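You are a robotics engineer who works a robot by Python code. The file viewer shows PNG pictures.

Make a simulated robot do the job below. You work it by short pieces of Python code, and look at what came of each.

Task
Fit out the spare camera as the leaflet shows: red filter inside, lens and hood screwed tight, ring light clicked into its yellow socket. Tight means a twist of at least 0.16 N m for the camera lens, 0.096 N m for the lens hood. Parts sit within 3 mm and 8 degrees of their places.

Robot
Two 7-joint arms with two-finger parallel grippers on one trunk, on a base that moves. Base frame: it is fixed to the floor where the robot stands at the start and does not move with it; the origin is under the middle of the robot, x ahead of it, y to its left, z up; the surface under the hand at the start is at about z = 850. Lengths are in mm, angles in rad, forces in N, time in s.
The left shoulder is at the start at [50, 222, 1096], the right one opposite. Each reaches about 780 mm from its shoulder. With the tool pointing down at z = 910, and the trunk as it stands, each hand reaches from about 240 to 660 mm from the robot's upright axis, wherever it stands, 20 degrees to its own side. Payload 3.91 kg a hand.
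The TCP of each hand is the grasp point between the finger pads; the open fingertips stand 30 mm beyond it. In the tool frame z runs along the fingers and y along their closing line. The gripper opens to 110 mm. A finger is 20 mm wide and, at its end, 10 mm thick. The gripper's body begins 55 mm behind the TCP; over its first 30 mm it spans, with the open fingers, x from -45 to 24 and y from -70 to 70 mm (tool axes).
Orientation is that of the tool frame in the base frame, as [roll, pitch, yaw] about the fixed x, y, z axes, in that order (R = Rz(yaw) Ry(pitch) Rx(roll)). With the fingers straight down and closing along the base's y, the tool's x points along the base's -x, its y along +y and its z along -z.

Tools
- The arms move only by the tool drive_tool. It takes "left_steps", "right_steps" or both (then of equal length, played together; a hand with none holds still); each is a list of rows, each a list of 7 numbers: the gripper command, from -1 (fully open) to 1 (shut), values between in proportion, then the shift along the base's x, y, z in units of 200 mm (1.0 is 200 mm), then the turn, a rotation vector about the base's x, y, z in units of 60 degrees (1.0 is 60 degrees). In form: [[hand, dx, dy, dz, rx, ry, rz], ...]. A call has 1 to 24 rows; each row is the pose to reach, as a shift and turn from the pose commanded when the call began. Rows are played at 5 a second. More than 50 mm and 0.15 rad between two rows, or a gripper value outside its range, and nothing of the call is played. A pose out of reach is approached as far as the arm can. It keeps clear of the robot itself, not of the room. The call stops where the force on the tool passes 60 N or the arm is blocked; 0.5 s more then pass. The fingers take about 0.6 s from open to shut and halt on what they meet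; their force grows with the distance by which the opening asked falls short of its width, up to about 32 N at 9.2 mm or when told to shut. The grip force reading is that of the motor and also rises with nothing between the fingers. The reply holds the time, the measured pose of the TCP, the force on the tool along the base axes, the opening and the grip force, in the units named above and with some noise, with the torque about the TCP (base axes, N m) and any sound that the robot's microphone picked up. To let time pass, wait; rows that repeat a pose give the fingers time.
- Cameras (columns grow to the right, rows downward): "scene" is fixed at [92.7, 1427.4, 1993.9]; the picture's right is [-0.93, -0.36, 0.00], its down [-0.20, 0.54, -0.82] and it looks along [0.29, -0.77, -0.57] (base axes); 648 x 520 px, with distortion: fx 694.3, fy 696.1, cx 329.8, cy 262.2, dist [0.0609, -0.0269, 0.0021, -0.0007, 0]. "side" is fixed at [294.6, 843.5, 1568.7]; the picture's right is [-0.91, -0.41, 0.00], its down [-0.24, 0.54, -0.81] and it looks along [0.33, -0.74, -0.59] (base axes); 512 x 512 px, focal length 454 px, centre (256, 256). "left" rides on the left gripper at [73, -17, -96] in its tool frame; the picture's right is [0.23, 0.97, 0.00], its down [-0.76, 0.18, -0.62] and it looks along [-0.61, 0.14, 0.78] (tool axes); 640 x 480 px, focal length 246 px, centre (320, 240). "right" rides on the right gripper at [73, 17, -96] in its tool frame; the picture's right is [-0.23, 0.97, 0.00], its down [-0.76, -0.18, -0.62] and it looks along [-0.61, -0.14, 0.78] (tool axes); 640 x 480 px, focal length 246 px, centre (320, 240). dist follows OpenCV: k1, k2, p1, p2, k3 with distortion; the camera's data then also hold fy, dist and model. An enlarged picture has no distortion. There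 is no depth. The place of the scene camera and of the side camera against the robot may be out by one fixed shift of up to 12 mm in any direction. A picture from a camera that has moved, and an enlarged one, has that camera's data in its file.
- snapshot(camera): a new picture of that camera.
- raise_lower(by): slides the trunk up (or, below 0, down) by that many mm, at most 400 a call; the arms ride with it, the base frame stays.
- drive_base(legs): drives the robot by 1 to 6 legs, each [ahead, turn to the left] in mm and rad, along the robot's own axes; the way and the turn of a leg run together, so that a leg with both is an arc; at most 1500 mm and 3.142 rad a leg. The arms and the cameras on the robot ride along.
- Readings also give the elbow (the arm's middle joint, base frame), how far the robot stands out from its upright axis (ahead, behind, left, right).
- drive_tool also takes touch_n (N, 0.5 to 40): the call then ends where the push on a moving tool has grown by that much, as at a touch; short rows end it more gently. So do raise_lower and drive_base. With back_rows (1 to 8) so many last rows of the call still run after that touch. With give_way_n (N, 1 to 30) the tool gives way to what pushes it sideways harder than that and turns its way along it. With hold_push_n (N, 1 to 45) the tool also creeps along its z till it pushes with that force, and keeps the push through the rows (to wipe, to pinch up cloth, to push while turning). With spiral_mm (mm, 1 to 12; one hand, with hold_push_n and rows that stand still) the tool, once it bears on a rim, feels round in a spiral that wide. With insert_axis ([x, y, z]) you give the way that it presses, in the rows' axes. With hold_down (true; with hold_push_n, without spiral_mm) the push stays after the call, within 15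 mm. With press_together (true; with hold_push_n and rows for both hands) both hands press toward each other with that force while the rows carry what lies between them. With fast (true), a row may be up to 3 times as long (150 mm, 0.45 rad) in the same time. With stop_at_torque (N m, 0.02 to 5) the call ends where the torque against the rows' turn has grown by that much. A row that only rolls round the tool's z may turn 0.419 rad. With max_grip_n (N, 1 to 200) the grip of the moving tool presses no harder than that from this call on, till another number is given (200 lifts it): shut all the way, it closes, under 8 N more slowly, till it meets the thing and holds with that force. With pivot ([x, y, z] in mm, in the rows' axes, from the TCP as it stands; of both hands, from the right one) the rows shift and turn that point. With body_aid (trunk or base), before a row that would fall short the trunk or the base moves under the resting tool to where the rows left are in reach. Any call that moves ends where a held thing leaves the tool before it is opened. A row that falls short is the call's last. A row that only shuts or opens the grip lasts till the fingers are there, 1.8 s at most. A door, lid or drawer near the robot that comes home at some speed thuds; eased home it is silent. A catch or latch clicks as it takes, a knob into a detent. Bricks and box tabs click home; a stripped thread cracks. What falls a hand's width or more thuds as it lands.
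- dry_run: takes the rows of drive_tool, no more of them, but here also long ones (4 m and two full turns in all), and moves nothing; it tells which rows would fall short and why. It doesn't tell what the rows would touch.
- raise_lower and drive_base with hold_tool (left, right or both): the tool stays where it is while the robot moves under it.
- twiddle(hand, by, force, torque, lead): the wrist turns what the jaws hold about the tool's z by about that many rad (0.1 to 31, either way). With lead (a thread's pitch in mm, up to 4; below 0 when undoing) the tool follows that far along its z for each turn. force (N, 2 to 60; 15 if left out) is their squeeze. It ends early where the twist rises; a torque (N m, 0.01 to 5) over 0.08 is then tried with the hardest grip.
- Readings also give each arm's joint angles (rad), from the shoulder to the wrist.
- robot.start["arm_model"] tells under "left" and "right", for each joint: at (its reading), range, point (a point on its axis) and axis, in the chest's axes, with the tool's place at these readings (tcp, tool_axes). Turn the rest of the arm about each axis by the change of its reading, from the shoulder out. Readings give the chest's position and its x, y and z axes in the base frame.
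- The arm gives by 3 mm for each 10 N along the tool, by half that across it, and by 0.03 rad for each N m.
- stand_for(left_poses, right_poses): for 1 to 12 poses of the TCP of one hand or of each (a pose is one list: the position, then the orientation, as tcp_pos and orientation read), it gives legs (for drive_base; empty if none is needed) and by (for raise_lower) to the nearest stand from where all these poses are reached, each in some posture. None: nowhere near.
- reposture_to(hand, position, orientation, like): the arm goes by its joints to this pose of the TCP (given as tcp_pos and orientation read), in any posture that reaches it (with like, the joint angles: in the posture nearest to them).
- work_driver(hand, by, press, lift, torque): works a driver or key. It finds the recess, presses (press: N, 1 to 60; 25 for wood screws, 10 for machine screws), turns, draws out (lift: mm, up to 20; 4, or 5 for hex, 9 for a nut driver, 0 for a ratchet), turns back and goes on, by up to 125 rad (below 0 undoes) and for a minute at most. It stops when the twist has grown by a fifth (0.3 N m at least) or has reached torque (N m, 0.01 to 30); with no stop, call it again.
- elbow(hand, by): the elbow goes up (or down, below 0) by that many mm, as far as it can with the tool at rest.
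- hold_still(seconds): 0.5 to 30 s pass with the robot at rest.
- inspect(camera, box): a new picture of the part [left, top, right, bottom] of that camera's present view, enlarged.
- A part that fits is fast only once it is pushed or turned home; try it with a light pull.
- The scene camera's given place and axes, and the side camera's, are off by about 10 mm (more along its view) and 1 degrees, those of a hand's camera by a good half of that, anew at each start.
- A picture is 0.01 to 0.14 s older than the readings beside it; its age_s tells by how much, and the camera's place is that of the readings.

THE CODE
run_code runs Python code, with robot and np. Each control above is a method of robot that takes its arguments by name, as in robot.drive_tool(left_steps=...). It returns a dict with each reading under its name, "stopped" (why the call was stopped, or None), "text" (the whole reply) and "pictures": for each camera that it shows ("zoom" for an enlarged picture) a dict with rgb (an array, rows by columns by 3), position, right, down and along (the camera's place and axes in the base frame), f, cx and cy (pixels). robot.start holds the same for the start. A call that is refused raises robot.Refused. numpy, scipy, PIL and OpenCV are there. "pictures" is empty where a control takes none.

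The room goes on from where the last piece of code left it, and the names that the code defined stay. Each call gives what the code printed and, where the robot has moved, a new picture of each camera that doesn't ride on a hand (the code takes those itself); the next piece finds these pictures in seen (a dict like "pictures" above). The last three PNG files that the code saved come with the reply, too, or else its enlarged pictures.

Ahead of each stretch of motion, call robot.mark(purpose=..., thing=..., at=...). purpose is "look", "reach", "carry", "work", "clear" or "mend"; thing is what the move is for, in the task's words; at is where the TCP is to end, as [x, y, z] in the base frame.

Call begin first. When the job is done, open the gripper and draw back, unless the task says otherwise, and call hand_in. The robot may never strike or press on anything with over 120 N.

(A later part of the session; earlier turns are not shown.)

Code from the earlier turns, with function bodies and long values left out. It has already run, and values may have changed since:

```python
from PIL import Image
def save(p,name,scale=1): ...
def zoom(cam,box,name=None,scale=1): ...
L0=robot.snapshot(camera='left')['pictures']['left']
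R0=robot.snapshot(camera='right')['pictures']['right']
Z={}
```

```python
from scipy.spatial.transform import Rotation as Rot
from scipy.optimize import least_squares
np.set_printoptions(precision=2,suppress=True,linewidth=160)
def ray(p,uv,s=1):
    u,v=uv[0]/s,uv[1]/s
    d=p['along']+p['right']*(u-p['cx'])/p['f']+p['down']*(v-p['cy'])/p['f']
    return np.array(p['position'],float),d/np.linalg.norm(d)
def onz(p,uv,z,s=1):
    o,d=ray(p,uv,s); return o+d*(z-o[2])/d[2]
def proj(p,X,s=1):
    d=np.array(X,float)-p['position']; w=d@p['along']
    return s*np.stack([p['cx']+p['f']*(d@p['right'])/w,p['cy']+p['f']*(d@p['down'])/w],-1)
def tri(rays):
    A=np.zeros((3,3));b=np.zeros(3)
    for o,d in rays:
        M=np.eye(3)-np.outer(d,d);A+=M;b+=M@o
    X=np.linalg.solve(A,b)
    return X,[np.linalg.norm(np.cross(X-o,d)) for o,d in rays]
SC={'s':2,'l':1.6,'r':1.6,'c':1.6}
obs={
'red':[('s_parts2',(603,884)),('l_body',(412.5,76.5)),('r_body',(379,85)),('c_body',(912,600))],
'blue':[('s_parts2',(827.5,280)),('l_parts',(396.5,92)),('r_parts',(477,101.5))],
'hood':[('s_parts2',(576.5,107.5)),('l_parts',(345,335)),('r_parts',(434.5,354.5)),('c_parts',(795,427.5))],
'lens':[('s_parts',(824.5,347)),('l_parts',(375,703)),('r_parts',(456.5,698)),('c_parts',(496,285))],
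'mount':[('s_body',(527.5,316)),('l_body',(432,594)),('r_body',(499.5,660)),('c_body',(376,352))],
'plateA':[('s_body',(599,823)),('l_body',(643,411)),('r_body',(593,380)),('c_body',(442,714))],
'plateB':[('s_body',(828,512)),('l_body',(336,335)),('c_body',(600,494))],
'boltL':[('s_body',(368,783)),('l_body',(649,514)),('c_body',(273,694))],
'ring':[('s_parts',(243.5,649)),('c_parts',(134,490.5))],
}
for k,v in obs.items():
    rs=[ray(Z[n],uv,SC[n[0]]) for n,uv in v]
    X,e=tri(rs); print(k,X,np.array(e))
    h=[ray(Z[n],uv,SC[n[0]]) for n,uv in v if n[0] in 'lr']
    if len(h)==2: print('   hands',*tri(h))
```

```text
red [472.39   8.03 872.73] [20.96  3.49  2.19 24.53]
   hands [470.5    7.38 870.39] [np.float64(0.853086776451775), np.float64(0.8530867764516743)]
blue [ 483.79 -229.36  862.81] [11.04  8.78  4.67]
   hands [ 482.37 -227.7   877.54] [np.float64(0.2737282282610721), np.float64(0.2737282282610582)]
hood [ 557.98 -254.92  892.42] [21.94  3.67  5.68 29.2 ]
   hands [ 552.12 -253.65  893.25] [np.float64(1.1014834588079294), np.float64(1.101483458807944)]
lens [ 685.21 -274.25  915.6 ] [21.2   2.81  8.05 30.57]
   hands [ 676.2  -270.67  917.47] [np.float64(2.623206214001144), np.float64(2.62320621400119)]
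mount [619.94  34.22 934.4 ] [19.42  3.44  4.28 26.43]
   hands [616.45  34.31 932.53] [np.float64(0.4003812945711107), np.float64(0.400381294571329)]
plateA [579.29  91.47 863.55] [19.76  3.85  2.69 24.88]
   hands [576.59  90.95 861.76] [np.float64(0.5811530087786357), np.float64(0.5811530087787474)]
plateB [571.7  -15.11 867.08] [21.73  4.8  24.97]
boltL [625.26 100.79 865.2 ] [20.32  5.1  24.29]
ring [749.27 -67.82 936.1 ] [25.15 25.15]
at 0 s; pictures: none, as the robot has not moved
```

```python
from PIL import ImageDraw
def Rm(o): return Rot.from_euler('xyz',o).as_matrix()
st=robot.start
def draw(p,pts,name,s=2,col=(255,0,255),r=2):
    im=Image.fromarray(p['rgb']).resize((int(p['rgb'].shape[1]*s),int(p['rgb'].shape[0]*s)),Image.LANCZOS)
    d=ImageDraw.Draw(im)
    for X in pts:
        u,v=proj(p,X,s); d.ellipse([u-r,v-r,u+r,v+r],fill=col)
    if name: im.save(name)
    return im
def bright(p,g=0.55):
    q=dict(p); q['rgb']=(255*(p['rgb']/255.)**g).astype(np.uint8); return q
ims=[]
for h,boxes in (('left',[[160,145,240,205],[375,195,455,255]]),('right',[[185,195,265,255],[385,150,465,210]])):
    R=Rm(st[h+'_orientation']);T=np.array(st[h+'_tcp_pos'])
    for i,b in enumerate(boxes):
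        r=robot.inspect(camera=h,box=b); p=r['pictures']['zoom']; Z[f'{h[0]}_f{i}']=p
        pts=[T+R@np.array([x,y,30]) for x in(-10,10) for y in(-55,55)]
        ims.append(draw(bright(p),pts,None,1))
        print(h,p['f'],p['cx'],p['cy'],proj(p,np.array(pts)))
print(r.keys()); print(r['text'])
W=Image.new('RGB',(1280,960))
for i,im in enumerate(ims): W.paste(im,((i%2)*640,(i//2)*480))
W.save('a.png')
zoom('scene',[340,260,648,520],'b.png',1.6)
zoom('side',[330,110,460,260],'c.png',2)
```

```text
left 1969.6 1280.0 760.0 [[ 528.01  473.33]
 [1947.3   746.24]
 [ 526.53  214.14]
 [2064.97  537.87]]
left 1969.6 -440.0 360.0 [[-1191.99    73.33]
 [  227.3    346.24]
 [-1193.47  -185.86]
 [  344.97   137.87]]
right 1969.6 1080.0 360.0 [[ 455.8   334.54]
 [1848.04   65.5 ]
 [ 344.25  129.6 ]
 [1850.9  -188.05]]
right 1969.6 -520.0 720.0 [[-1144.2    694.54]
 [  248.04   425.5 ]
 [-1255.75   489.6 ]
 [  250.9    171.95]]
dict_keys(['stopped', 'text', '8.00 times; it has an f, cx and cy of its own', 'pictures'])
8.00 times; it has an f, cx and cy of its own
at 0 s; pictures: a.png, b.png, c.png
```

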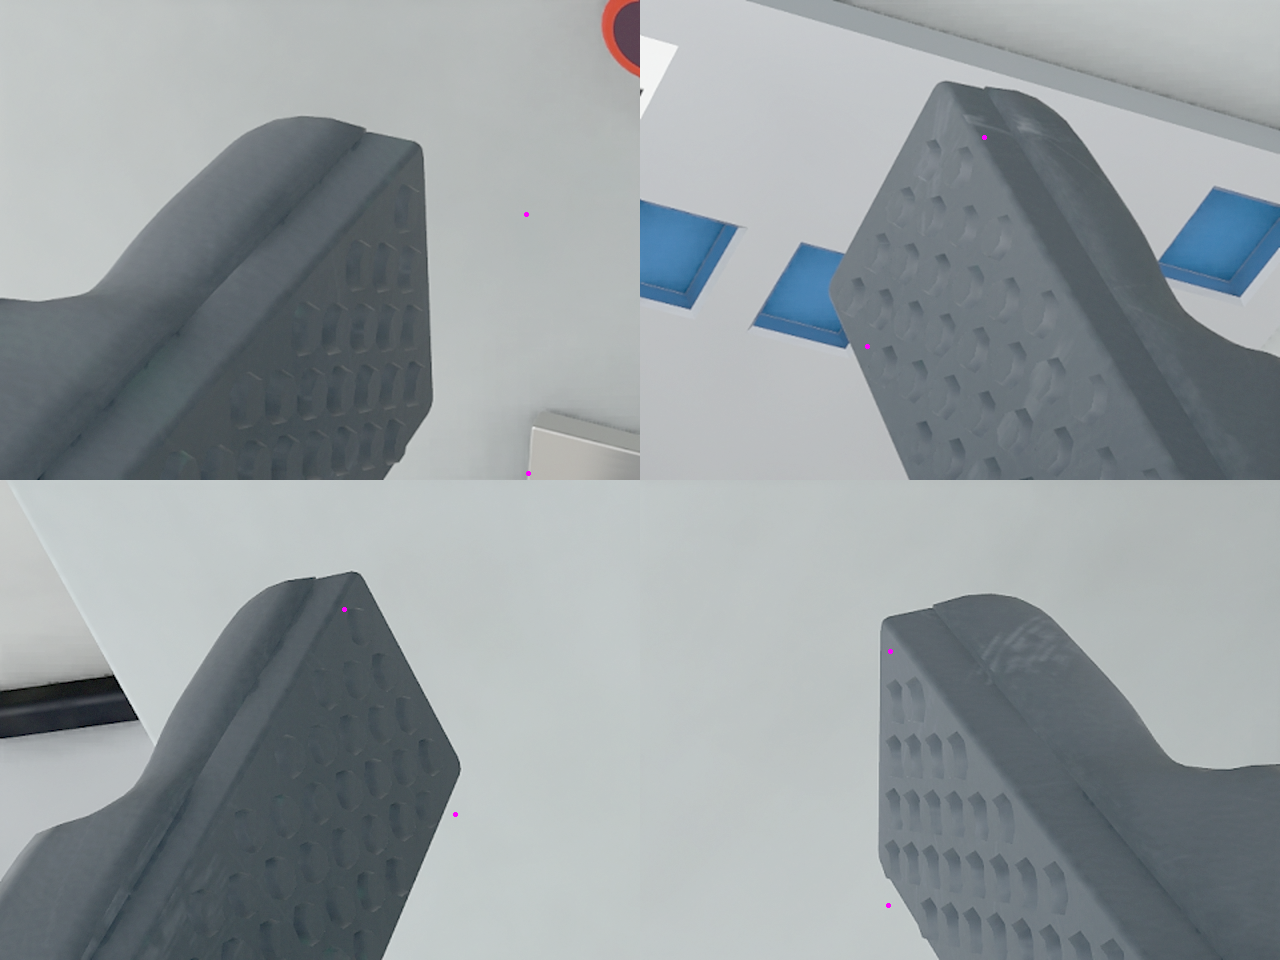

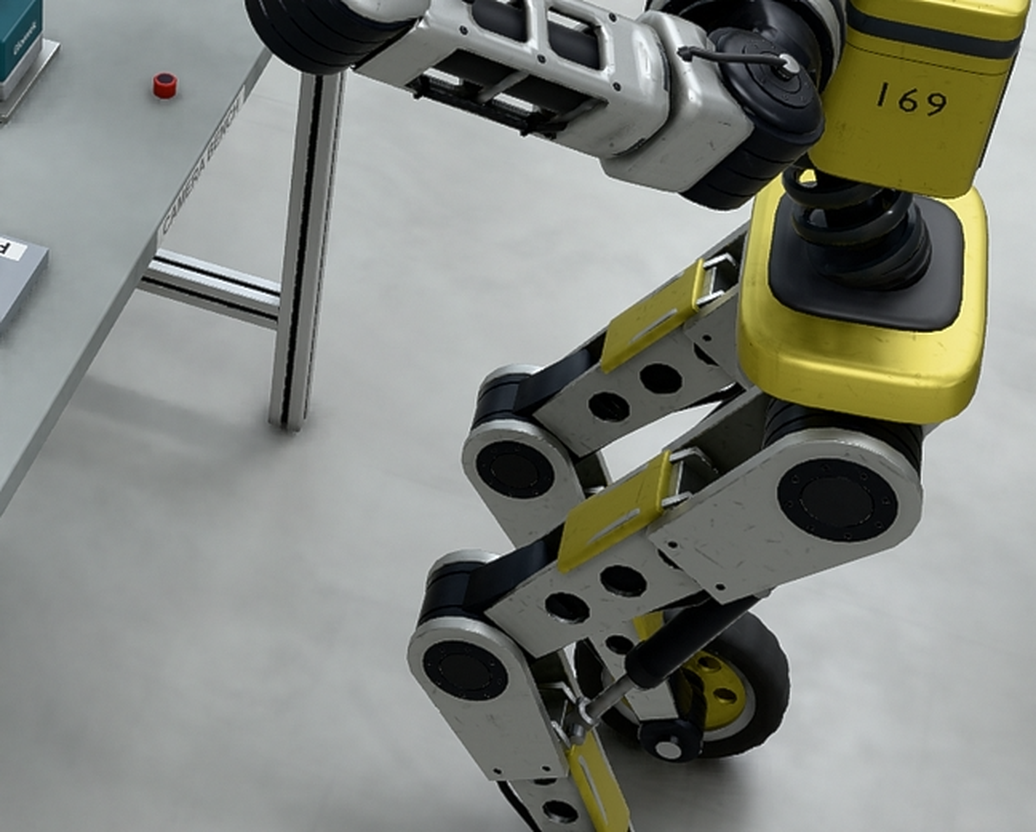

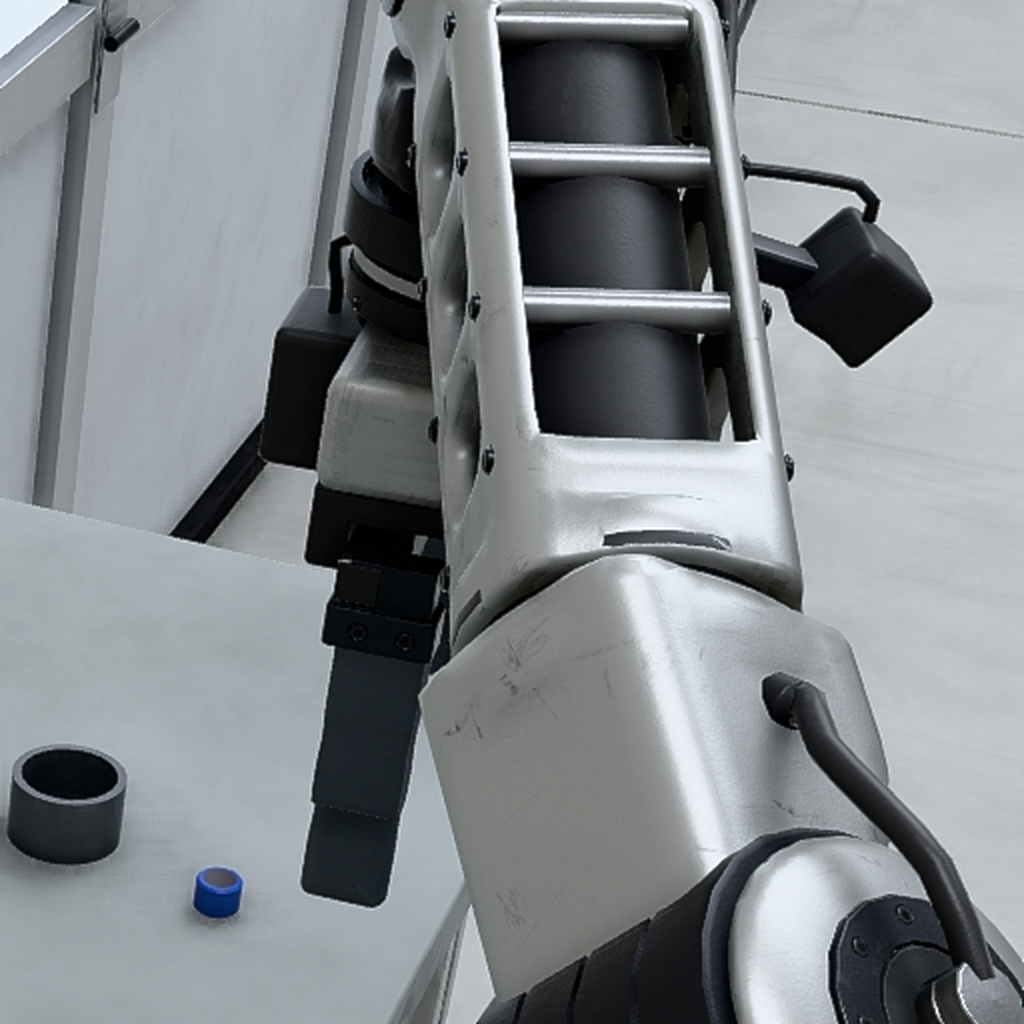

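```python
def Cmat(p):
    M=np.stack([p['right'],p['down'],p['along']],1).astype(float)
    U,_,V=np.linalg.svd(M); return U@V
def mount(h):
    s=1 if h=='left' else -1
    a=np.array([-0.6064,0.1419*s,0.7824]);a/=np.linalg.norm(a)
    r=np.cross(a,[0,0,1.]); r/=np.linalg.norm(r); d=np.cross(a,r)
    return np.array([73,-17*s,-96.]),np.stack([r,d,a],1)
print(mount('left'),mount('right'))
CAM={'s':'side','c':'scene','l':'left','r':'right'}
def corr(p,e):
    C=Cmat(p); q=dict(p); q['position']=np.array(p['position'])+C@e[:3]
    C2=C@Rot.from_rotvec(e[3:6]).as_matrix()
    q['right'],q['down'],q['along']=C2.T
    return q
def intool(p,h):
    t,C=mount(h); q=dict(p); q['position']=t; q['right'],q['down'],q['along']=C.T; return q
fobs=[('l_f0',(423,142),(10,-55,30)),('l_f0',(434,410),(-10,-55,30)),('l_f1',(300,79),(10,55,30)),('l_f1',(188,292),(-10,55,30)),
('r_f0',(358,90),(10,-55,30)),('r_f0',(462,288),(-10,-55,30)),('r_f1',(241,138),(10,55,30)),('r_f1',(238,386),(-10,55,30))]
names=list(obs); cams='sclr'
def unpack(x):
    return {c:x[6*i:6*i+6] for i,c in enumerate(cams)},{n:x[24+3*i:27+3*i] for i,n in enumerate(names)}
def res(x):
    E,P=unpack(x); out=[]
    for n in names:
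        for im,uv in obs[n]:
            out+=list((proj(corr(Z[im],E[im[0]]),P[n],SC[im[0]])-uv)/1.5)
    for im,uv,X in fobs:
        out+=list((proj(corr(intool(Z[im],CAM[im[0]]),E[im[0]]),X)-uv)/3)
    for c in cams:
        out+=list(E[c][:3]/(12 if c in 'sc' else 4))+list(E[c][3:]/(0.015 if c in 'sc' else 0.008))
    out.append((P['red'][2]-P['blue'][2])/0.3); out.append((P['plateA'][2]-P['plateB'][2])/0.3)
    out.append((P['ring'][2]-P['red'][2]-6)/2)
    return np.array(out)
x0=np.concatenate([np.zeros(24)]+[tri([ray(Z[n],uv,SC[n[0]]) for n,uv in obs[k]])[0] for k in names])
s=least_squares(res,x0,x_scale='jac'); E,P=unpack(s.x)
for c in cams: print(c,E[c][:3],np.degrees(E[c][3:]))
for n in names: print(n,P[n])
print(s.fun)
```

```text
(array([ 73., -17., -96.]), array([[ 0.23, -0.76, -0.61],
       [ 0.97,  0.18,  0.14],
       [-0.  , -0.62,  0.78]])) (array([ 73.,  17., -96.]), array([[-0.23, -0.76, -0.61],
       [ 0.97, -0.18, -0.14],
       [ 0.  , -0.62,  0.78]]))
s [-1.27 -5.6  -0.63] [ 0.32 -0.5   0.24]
c [2.42 8.01 6.88] [-0.74  0.08  0.42]
l [1.96 1.69 6.44] [-0.27  0.28  0.31]
r [-0.11  2.24 -3.32] [-0.27 -0.11 -0.26]
red [476.71  12.71 862.34]
blue [ 491.9  -229.33  862.36]
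hood [ 564.98 -256.7   878.3 ]
lens [ 691.49 -273.54  905.62]
mount [623.86  39.6  927.84]
plateA [583.75  97.01 855.77]
plateB [576.35 -11.8  855.82]
boltL [629.25 105.76 856.83]
ring [ 789.05 -144.65  868.36]
[-0.01  0.04  0.01 -0.42  0.15  0.24 -0.12 -0.18 -0.65 -0.01 -0.17 -0.61  0.15 -0.07  0.61  0.13  0.43  0.84 -0.43  0.34  0.51  0.13 -0.07 -0.02 -0.1  -0.27
  0.16 -0.28 -0.3  -0.33 -0.02 -0.29  0.22  0.34 -0.16 -0.06  0.25  0.41  0.21 -0.01  0.03  0.21  0.06 -0.13 -0.24 -0.16  0.14 -0.2  -0.11 -0.38 -0.48  0.38
 -0.23  0.38 -0.22  0.35  0.46 -0.3   0.03 -0.02 -0.05  0.04  0.24 -0.92  0.22  1.2   0.6  -0.95 -1.23  0.87 -0.65 -0.99  1.01  1.23 -0.18 -0.84 -0.05  0.75
 -0.11 -0.47 -0.05  0.37 -0.58  0.28  0.2   0.67  0.57 -0.86  0.1   0.49  0.49  0.42  1.61 -0.59  0.6   0.67 -0.03  0.56 -0.83 -0.59 -0.25 -0.56 -0.08 -0.16
  0.01]
at 0 s; pictures: none, as the robot has not moved
```

```python
def cz(n): return corr(Z[n],E[n[0]])
def circ(p,uvs,z,s):
    pts=np.array([onz(p,uv,z,s)[:2] for uv in uvs])
    f=least_squares(lambda x:np.linalg.norm(pts-x[:2],axis=1)-x[2],np.r_[pts.mean(0),10])
    return f.x,np.abs(f.fun).max()
def zat(p,uv,xy,s):
    o,d=ray(p,uv,s); t=((np.array(xy)-o[:2])@d[:2])/(d[:2]@d[:2]); return o+t*d
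sb,sp,sp2=cz('s_body'),cz('s_parts'),cz('s_parts2')
def front(c,r,p):
    d=p['position'][:2]-np.array(c[:2]); return np.array(c[:2])+r*d/np.linalg.norm(d)
print('red',circ(sp2,[(558,886),(648,891),(603,859),(602,917)],861.8,2), zat(sp2,(596,961),front(P['red'],9.5,sp2),2))
print('hood',circ(sp2,[(481,104),(672,111),(576,58),(576,158)],878.3,2),circ(sp2,[(496,104),(657,110),(576,65),(576,150)],878.3,2), zat(sp2,(565,257),front(P['hood'],24,sp2),2))
print('lens',circ(sp,[(749,538),(882,542),(815,577)],850,2),circ(sp,[(765,352),(883,355),(824,384)],904,2),zat(sp,(821,407),front(P['lens'],17,sp),2),zat(sp,(815,577),front(P['lens'],17,sp),2))
for z in (868,870,872):
    c,e=circ(sp,[(122,651),(365,648),(243,584),(244,716)],z,2)
    print('ring',z,c,e,circ(sp,[(169,650),(318,648),(243,608),(243,689)],z,2),zat(sp,(246,785),front(c,c[2],sp),2))
    print('  plug',[onz(sp,uv,z,2) for uv in [(349,610),(430,596),(452,629),(366,644)]],onz(sp,(452,692),850,2))
print('mount',circ(sb,[(463,319),(592,321),(527,277),(527,359)],927.3,2),circ(sb,[(474,315),(581,317),(527,282),(527,349)],927.8,2),zat(sb,(526,391),front(P['mount'],12.7,sb),2))
lb=cz('l_body')
for a,b in [((269,256),(457,717)),((357,281),(463,686)),((334,188),(367,700)),((416,212),(371,669))]:
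    print('sock',tri([ray(sb,a,2),ray(lb,b,1.6)]))
for a,b in [((599,517),(568,523)),((191,382),(531,707)),((374,181),(312,663)),((768,303),(328,469))]:
    print('body',tri([ray(sb,a,2),ray(lb,b,1.6)]))
L0c=corr(L0,E['l']);R0c=corr(R0,E['r'])
print('edge',onz(L0c,(100,85),850,1.6),onz(L0c,(700,275),850,1.6),onz(R0c,(258,236),850,1.6))
dn=[np.pi,0,np.pi]
r=robot.stand_for(left_poses=[[477,13,882]+dn,[624,40,960]+dn,[624,40,1000]+dn],right_poses=[[691,-273,905]+dn,[565,-257,890]+dn,[789,-145,885]+dn,[624,40,1040]+dn,[624,40,955]+dn])
print(r['text'])
```

```text
red (array([476.5 ,  13.27,   9.41]), np.float64(0.026404474016242574)) [474.26  21.9  849.12]
hood (array([ 565.28, -256.78,   23.95]), np.float64(0.015487177890246784)) (array([ 565.31, -256.92,   20.28]), np.float64(0.09982148231991417)) [ 558.57 -233.56  848.84]
lens (array([ 691.42, -272.87,   16.73]), np.float64(1.6342482922482304e-13)) (array([ 691.22, -272.71,   14.48]), np.float64(2.398081733190338e-13)) [ 686.   -257.44  898.49] [ 685.71 -257.55  849.76]
ring 868 [ 789.34 -145.21   29.07] 0.08388102794644325 (array([ 789.48, -145.52,   17.84]), np.float64(0.06046156135427694)) [ 776.68 -119.03  848.44]
  plug [array([ 773.5, -171. ,  868. ]), array([ 758.17, -184.59,  868.  ]), array([ 747.28, -173.12,  868.  ]), array([ 763.42, -158.82,  868.  ])] [ 747.32 -173.09  850.  ]
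ring 870 [ 787.94 -142.42   28.99] 0.08364326319239979 (array([ 788.09, -142.72,   17.79]), np.float64(0.06029018014742604)) [ 775.32 -116.31  850.49]
  plug [array([ 772.14, -168.13,  870.  ]), array([ 756.86, -181.68,  870.  ]), array([ 746.01, -170.25,  870.  ]), array([ 762.1 , -155.99,  870.  ])] [ 747.32 -173.09  850.  ]
ring 872 [ 786.54 -139.62   28.91] 0.08340549841702938 (array([ 786.69, -139.92,   17.74]), np.float64(0.06011879896867356)) [ 773.96 -113.59  852.55]
  plug [array([ 770.79, -165.26,  872.  ]), array([ 755.55, -178.77,  872.  ]), array([ 744.73, -167.37,  872.  ]), array([ 760.78, -153.15,  872.  ])] [ 747.32 -173.09  850.  ]
mount (array([623.87,  39.53,  13.13]), np.float64(0.4170021539277613)) (array([623.91,  39.45,  10.8 ]), np.float64(0.2577582395572513)) [619.12  51.39 918.83]
sock (array([674.03,  51.64, 935.08]), [np.float64(0.6056013072777034), np.float64(0.6056013072777787)])
sock (array([654.59,  53.53, 937.05]), [np.float64(0.39574913635087056), np.float64(0.3957491363510408)])
sock (array([674.62,  20.15, 931.9 ]), [np.float64(0.2835008756723254), np.float64(0.28350087567242677)])
sock (array([656.08,  22.1 , 933.46]), [np.float64(1.139255537722202), np.float64(1.1392555377222018)])
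body (array([592.17,  79.84, 916.95]), [np.float64(0.14173076186786135), np.float64(0.14173076186770936)])
body (array([680.24,  75.51, 918.71]), [np.float64(0.43064422490890186), np.float64(0.43064422490899334)])
body (array([675.94,  -3.08, 917.68]), [np.float64(0.17685544901188624), np.float64(0.17685544901196773)])
body (array([586.79,   3.25, 917.61]), [np.float64(0.35651863282861246), np.float64(0.35651863282862123)])
edge [ 406.81 -223.6   850.  ] [443.8  345.77 850.  ] [ 386.05 -519.51  850.  ]
legs: [[225.0, 0.0], [0.0, 0.262]]
by: 0.0
at 0 s; pictures: scene, side
```

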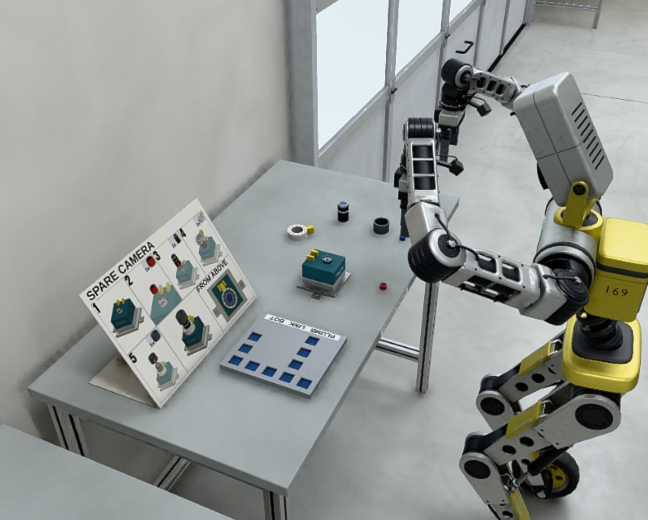

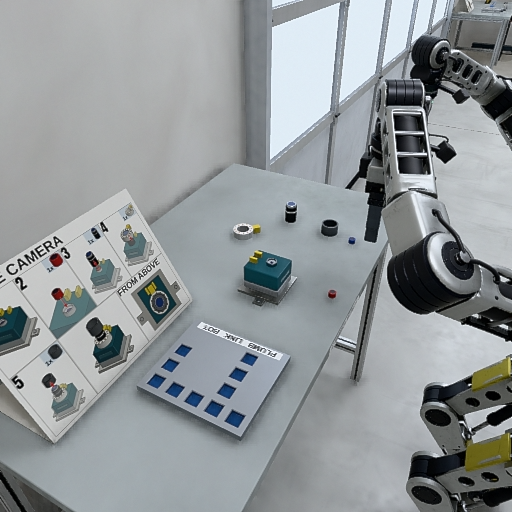

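```python
AM=robot.start['arm_model']
def fk(h,q,full=False):
    m=AM[h]; R=np.eye(3); t=np.zeros(3); pts=[]
    for i in range(7):
        a=np.array(m['axis'][i]);a/=np.linalg.norm(a); p=np.array(m['point'][i])
        pts.append(R@p+t)
        Ri=Rot.from_rotvec(a*(q[i]-m['at'][i])).as_matrix()
        t=t+R@(p-Ri@p); R=R@Ri
    TA=np.array(m['tool_axes']).T
    if full: return pts
    return R@np.array(m['tcp'])+t,R@TA
def Rdown(yaw): return Rot.from_euler('z',yaw).as_matrix()@np.diag([-1.,1,-1])
def ik(h,X,R,stand,q0=None):
    Rb=Rot.from_euler('z',stand[2]).as_matrix(); Xc=Rb.T@(np.array(X)-[stand[0],stand[1],stand[3]]); Rc=Rb.T@R
    lo,hi=np.array(AM[h]['range']).T
    q0=np.clip(AM[h]['at'] if q0 is None else q0,lo+1e-3,hi-1e-3)
    def f(q):
        p,Rr=fk(h,q); return np.r_[p-Xc,200*Rot.from_matrix(Rr@Rc.T).as_rotvec(),0.5*(q-q0)[:6]]
    s=least_squares(f,q0,bounds=(lo,hi)); return s.x,np.linalg.norm(s.fun[:6])
for stand in ([200,0,0,1095],[225,0,0,1095]):
    print(stand)
    for h,X,yw in [('left',[477,13,882],0),('left',[624,40,955],0),('right',[691,-273,905],0),('right',[565,-257,890],0),('right',[789,-145,885],-137),('right',[789,-145,885],43),('right',[624,40,1040],0),('right',[624,40,955],0)]:
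        q,e=ik(h,X,Rdown(np.radians(yw)),stand); print(h,X,yw,q,round(e,1),fk(h,q,True)[3])
def rows_to(T0,R0,pts):
    return [[g]+list((np.array(X)-T0)/200)+list(Rot.from_matrix(R@R0.T).as_rotvec()/np.radians(60)) for g,X,R in pts]
r=robot.dry_run(left_steps=rows_to(np.array([386.5,117,1168]),Rdown(0),[(0,[477,13,940],Rdown(0)),(0,[477,13,882],Rdown(0)),(0,[550,30,990],Rdown(0)),(0,[624,40,980],Rdown(0)),(0,[624,40,955],Rdown(0))]))
print(r['text'])
```

```text
[200, 0, 0, 1095]
left [477, 13, 882] 0 [ 1.56  0.31 -1.65  2.17 -1.62  1.51 -1.28] 0.0 [339.43 294.24  -4.32]
left [624, 40, 955] 0 [ 1.7   0.38 -1.57  1.69 -1.44  1.61 -1.83] 0.0 [331.65 313.24  36.87]
right [691, -273, 905] 0 [ 1.75  0.87 -1.84  1.56 -1.45  1.45 -2.47] 0.0 [ 255.14 -436.36   32.74]
right [565, -257, 890] 0 [ 1.79  1.13 -1.88  2.14 -1.55  1.43 -2.16] 0.0 [ 190.98 -483.97   24.84]
right [789, -145, 885] -137 [ 1.64  0.29 -1.82  0.9  -1.38  1.44 -0.16] 0.0 [ 340.65 -287.9    14.88]
right [789, -145, 885] 43 [ 1.61  0.39 -1.73  1.16 -1.57  1.41 -3.  ] 35.6 [ 332.85 -316.69    9.21]
right [624, 40, 1040] 0 [ 1.95  0.1  -1.62  1.39 -1.19  1.63 -1.85] 0.0 [ 327.07 -230.88  110.34]
right [624, 40, 955] 0 [ 1.8   0.11 -1.69  1.48 -1.33  1.5  -1.8 ] 0.0 [ 340.63 -235.99   66.03]
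[225, 0, 0, 1095]
left [477, 13, 882] 0 [ 1.56  0.29 -1.65  2.24 -1.63  1.51 -1.19] 0.0 [341.11 287.01  -5.31]
left [624, 40, 955] 0 [ 1.7   0.4  -1.56  1.79 -1.44  1.61 -1.75] 0.0 [329.46 319.9   36.52]
right [691, -273, 905] 0 [ 1.77  0.93 -1.84  1.69 -1.47  1.45 -2.41] 0.0 [ 240.07 -449.83   32.78]
right [565, -257, 890] 0 [ 1.8   1.19 -1.89  2.24 -1.57  1.44 -2.11] 0.0 [ 176.04 -491.65   22.95]
right [789, -145, 885] -137 [ 1.66  0.38 -1.81  1.1  -1.4   1.42 -0.05] 0.0 [ 333.26 -313.86   19.44]
right [789, -145, 885] 43 [ 1.6   0.43 -1.69  1.24 -1.57  1.45 -3.  ] 23.5 [ 328.39 -329.35    5.87]
right [624, 40, 1040] 0 [ 1.96  0.12 -1.6   1.49 -1.18  1.62 -1.76] 0.0 [ 325.58 -238.41  113.19]
right [624, 40, 955] 0 [ 1.81  0.13 -1.68  1.59 -1.34  1.49 -1.71] 0.0 [ 339.85 -242.06   67.9 ]
left hand would fall short: row 4, 5 (row 4: the arm is stretched; short by 23.0 mm and 0.0 rad; no clear posture reaches the last pose from here; it does with the base 100.0 mm ahead and 0.0 to the left; it does with the tool turned by [0.0, -0.524, 0.0] rad about the base axes; with body_aid the robot looks for a place from which the rows are in reach)
at 0 s; pictures: scene, side
```

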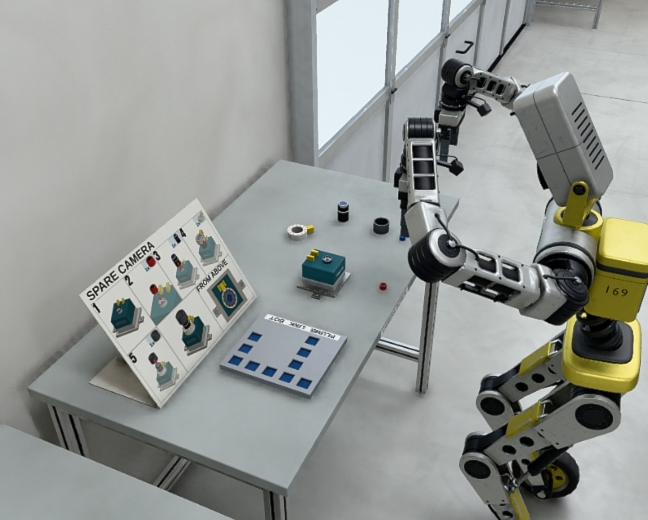

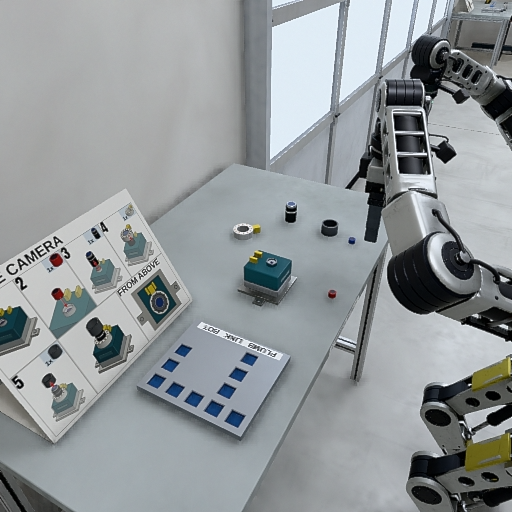

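```python
def ori(yaw): return list(Rot.from_matrix(Rdown(np.radians(yaw))).as_euler('xyz'))
for lp,rp in [(None,[[789,-145,885]+ori(-137),[789,-145,960]+ori(-137)]),(None,[[624,40,1050]+ori(0),[624,40,955]+ori(0)]),
 ([[624,40,960]+dn,[624,40,1000]+dn],[[691,-273,905]+dn,[565,-257,890]+dn,[789,-145,885]+ori(-137),[789,-145,960]+ori(-137),[624,40,1040]+dn,[624,40,955]+dn])]:
    kw={'right_poses':rp}
    if lp: kw['left_poses']=lp
    print(robot.stand_for(**kw)['text'])
```

```text
legs: [[225.0, 0.0], [0.0, 0.262]]
by: 0.0
legs: [[0.0, 0.785], [212.1, 0.0], [0.0, -0.785]]
by: 0.0
legs: [[225.0, 0.0], [0.0, 0.262]]
by: 0.0
at 0 s; pictures: scene, side
```

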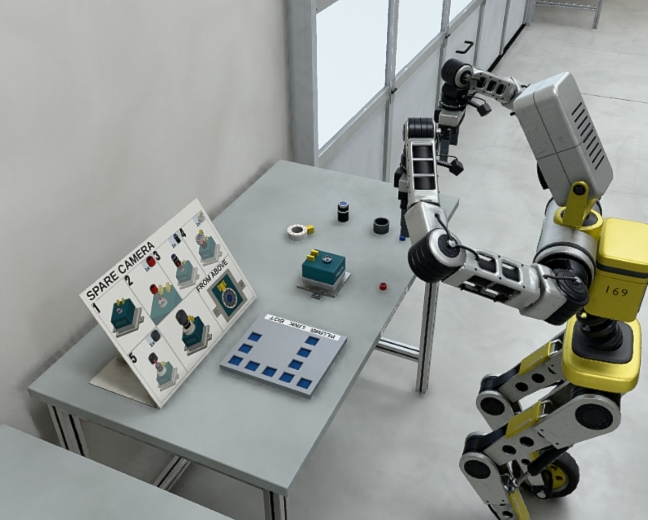

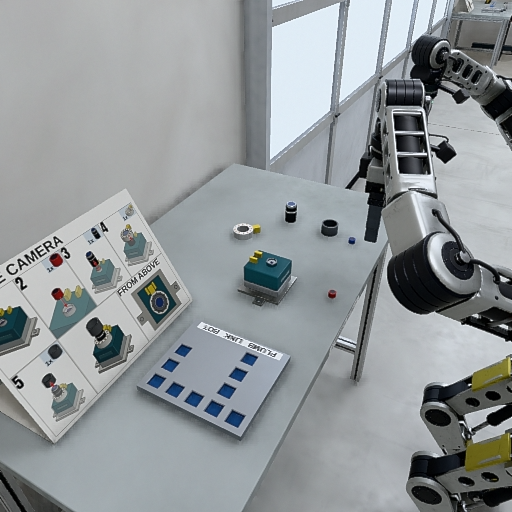

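```python
def emul(stand,pts):
    Rb=Rot.from_euler('z',stand[2]).as_matrix()
    return [(0,Rb.T@(np.array(X)-[stand[0],stand[1],0]),Rb.T@Rdown(np.radians(y))) for X,y in pts]
rp=[([691,-273,905],0),([691,-273,1000],0),([624,40,1000],0),([624,40,965],-150),([624,40,1030],-137),([789,-145,960],-137),([789,-145,885],-137),([760,-120,1030],-100),([624,40,1030],0),([624,40,955],0),([565,-257,890],0),([624,40,1040],0)]
for stand in ([225,0,0],[224,22,0.2]):
    lp=[([560,260,1050],0)]*len(rp)
    r=robot.dry_run(right_steps=rows_to(np.array([386.2,-245.7,1165.5]),Rdown(0),emul(stand,rp)),left_steps=rows_to(np.array([386.5,117,1168]),Rdown(0),emul(stand,lp)))
    print(stand,r['text'])
    r=robot.dry_run(left_steps=rows_to(np.array([386.5,117,1168]),Rdown(0),emul(stand,[([477,13,960],0),([477,13,882],0),([500,20,980],0),([624,40,980],0),([624,40,955],0)])))
    print(stand,r['text'])
```

```text
[225, 0, 0] every row is in reach
[225, 0, 0] every row is in reach
[224, 22, 0.2] every row is in reach
[224, 22, 0.2] every row is in reach
at 0 s; pictures: scene, side
```

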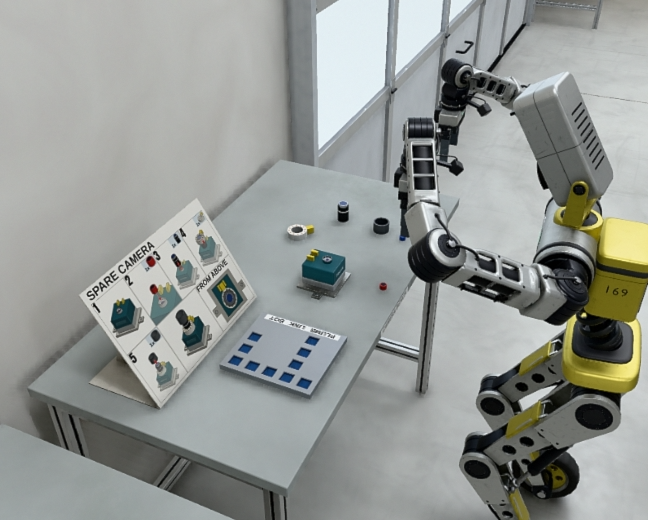

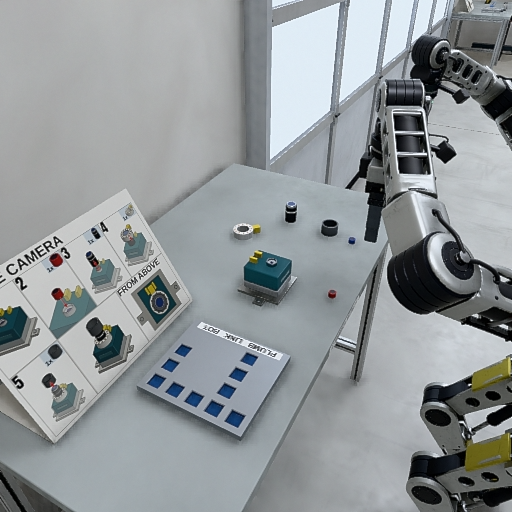

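```python
S0=corr(robot.start['pictures']['side'],E['s'])
print('leaflet',onz(S0,(194,300),850),onz(S0,(56,443),850))
robot.mark(purpose='reach',thing='red filter',at=[611,117,1168])
r=robot.drive_base(legs=[[225,0]]); print(r['text']); rd=r
L1=robot.snapshot(camera='left')['pictures']['left']; save(L1,'a.png',1.6)
R1=robot.snapshot(camera='right')['pictures']['right']; save(R1,'b.png',1.6)
for p in (L1,R1): print({k:v for k,v in p.items() if k!='rgb'})
```

```text
leaflet [773.7  160.77 850.  ] [802.53 579.97 850.  ]
t: 2.0
left_tcp_pos: [611.8, 117.0, 1168.8]
left_orientation: [-3.14, 0.0, -3.14]
left_wrist_force: [0.2, -0.8, -0.1]
left_wrist_torque: [0.0, -0.01, 0.0]
left_finger_gap: 109.9
left_grasp_force: 0.1
left_joint angles: [2.068, 0.518, -1.339, 1.585, -1.087, 2.011, -1.911]
left_elbow: [509.8, 352.1, 1227.2]
right_tcp_pos: [610.4, -246.3, 1166.0]
right_orientation: [-3.142, 0.0, 3.14]
right_wrist_force: [0.3, 0.5, -0.6]
right_wrist_torque: [0.0, 0.0, -0.01]
right_finger_gap: 110.1
right_grasp_force: 0.1
right_joint angles: [2.239, 0.866, -1.583, 1.656, -1.065, 2.011, -2.238]
right_elbow: [436.0, -435.3, 1223.6]
trunk travel left (down, up): [-338.0, 145.0]
robot x, y, heading: [223.7, -0.7, -0.0]
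stands out: [434.0, 293.0, 420.0, 499.0]
chest position: [225.7, 0.4, 1096.0]
chest axes: [[1.0, -0.0014, -0.0002], [0.0014, 1.0, 0.0], [0.0002, 0.0, 1.0]]
{'position': array([ 539.7,   99.9, 1265.6]), 'right': array([-0.23,  0.97, -0.  ]), 'down': array([0.76, 0.18, 0.62]), 'along': array([ 0.61,  0.14, -0.78]), 'f': 246.2, 'cx': 320.0, 'cy': 240.0, 'age_s': 0.026}
{'position': array([ 538.5, -229.2, 1262.2]), 'right': array([ 0.23,  0.97, -0.  ]), 'down': array([ 0.76, -0.18,  0.62]), 'along': array([ 0.61, -0.15, -0.78]), 'f': 246.2, 'cx': 320.0, 'cy': 240.0, 'age_s': 0.034}
at 2 s; pictures: scene, side, a.png, b.png
```

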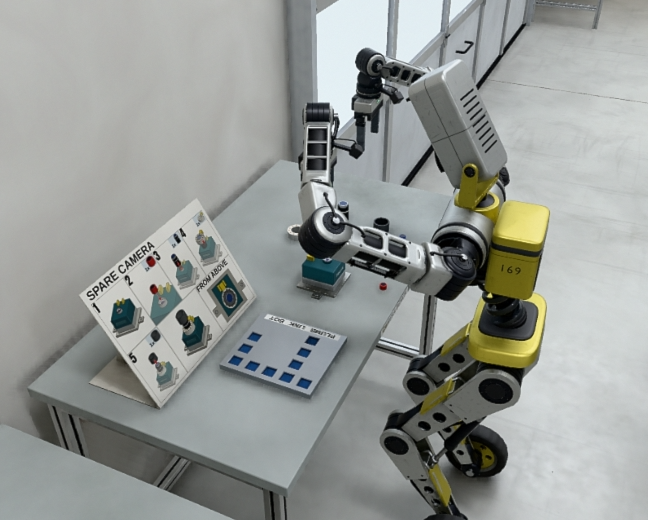

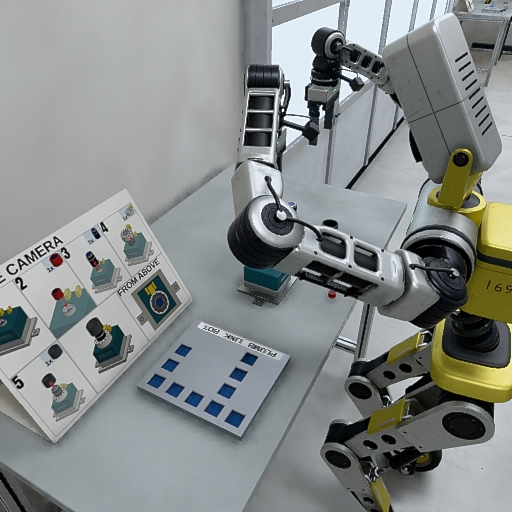

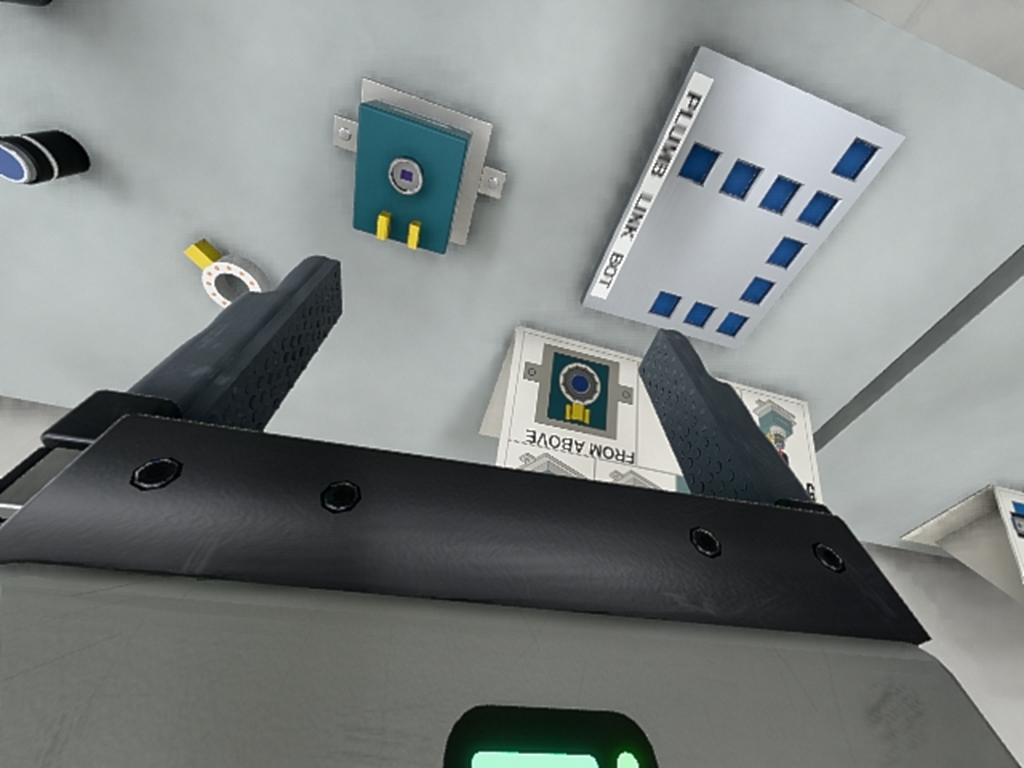

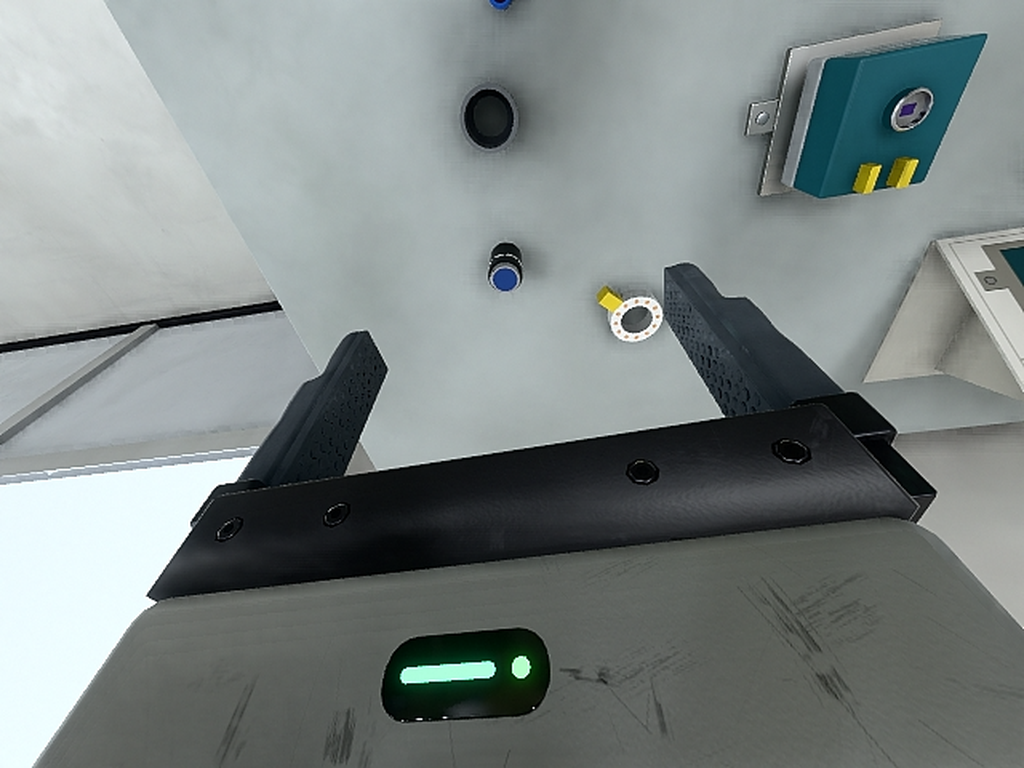

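```python
Z['l1_body']=zoom('left',[195,60,328,160],'a.png',1.6)
Z['r1_body']=zoom('right',[460,8,620,128],'b.png',1.6)
Z['r1_ring']=zoom('right',[295,130,428,230],'c.png',1.6)
np.set_printoptions(precision=4)
for k in ['l1_body','r1_body','r1_ring']: print(k,{k:v for k,v in Z[k].items() if k!='rgb'})
np.set_printoptions(precision=2)
```

```text
l1_body {'position': array([ 539.7,   99.9, 1265.6]), 'right': array([-0.2264,  0.974 , -0.0019]), 'down': array([0.7617, 0.1782, 0.6229]), 'along': array([ 0.6071,  0.1395, -0.7823]), 'f': 1181.8, 'cx': 600.8, 'cy': 864.0, 'age_s': 0.026}
r1_body {'position': array([ 538.5, -229.2, 1262.2]), 'right': array([ 0.2305,  0.973 , -0.0018]), 'down': array([ 0.7605, -0.179 ,  0.6242]), 'along': array([ 0.607 , -0.1453, -0.7813]), 'f': 984.8, 'cx': -560.0, 'cy': 928.0, 'age_s': 0.034}
r1_ring {'position': array([ 538.5, -229.2, 1262.2]), 'right': array([ 0.2305,  0.973 , -0.0018]), 'down': array([ 0.7605, -0.179 ,  0.6242]), 'along': array([ 0.607 , -0.1453, -0.7813]), 'f': 1181.8, 'cx': 120.8, 'cy': 528.0, 'age_s': 0.034}
at 2 s; pictures: a.png, b.png, c.png
```

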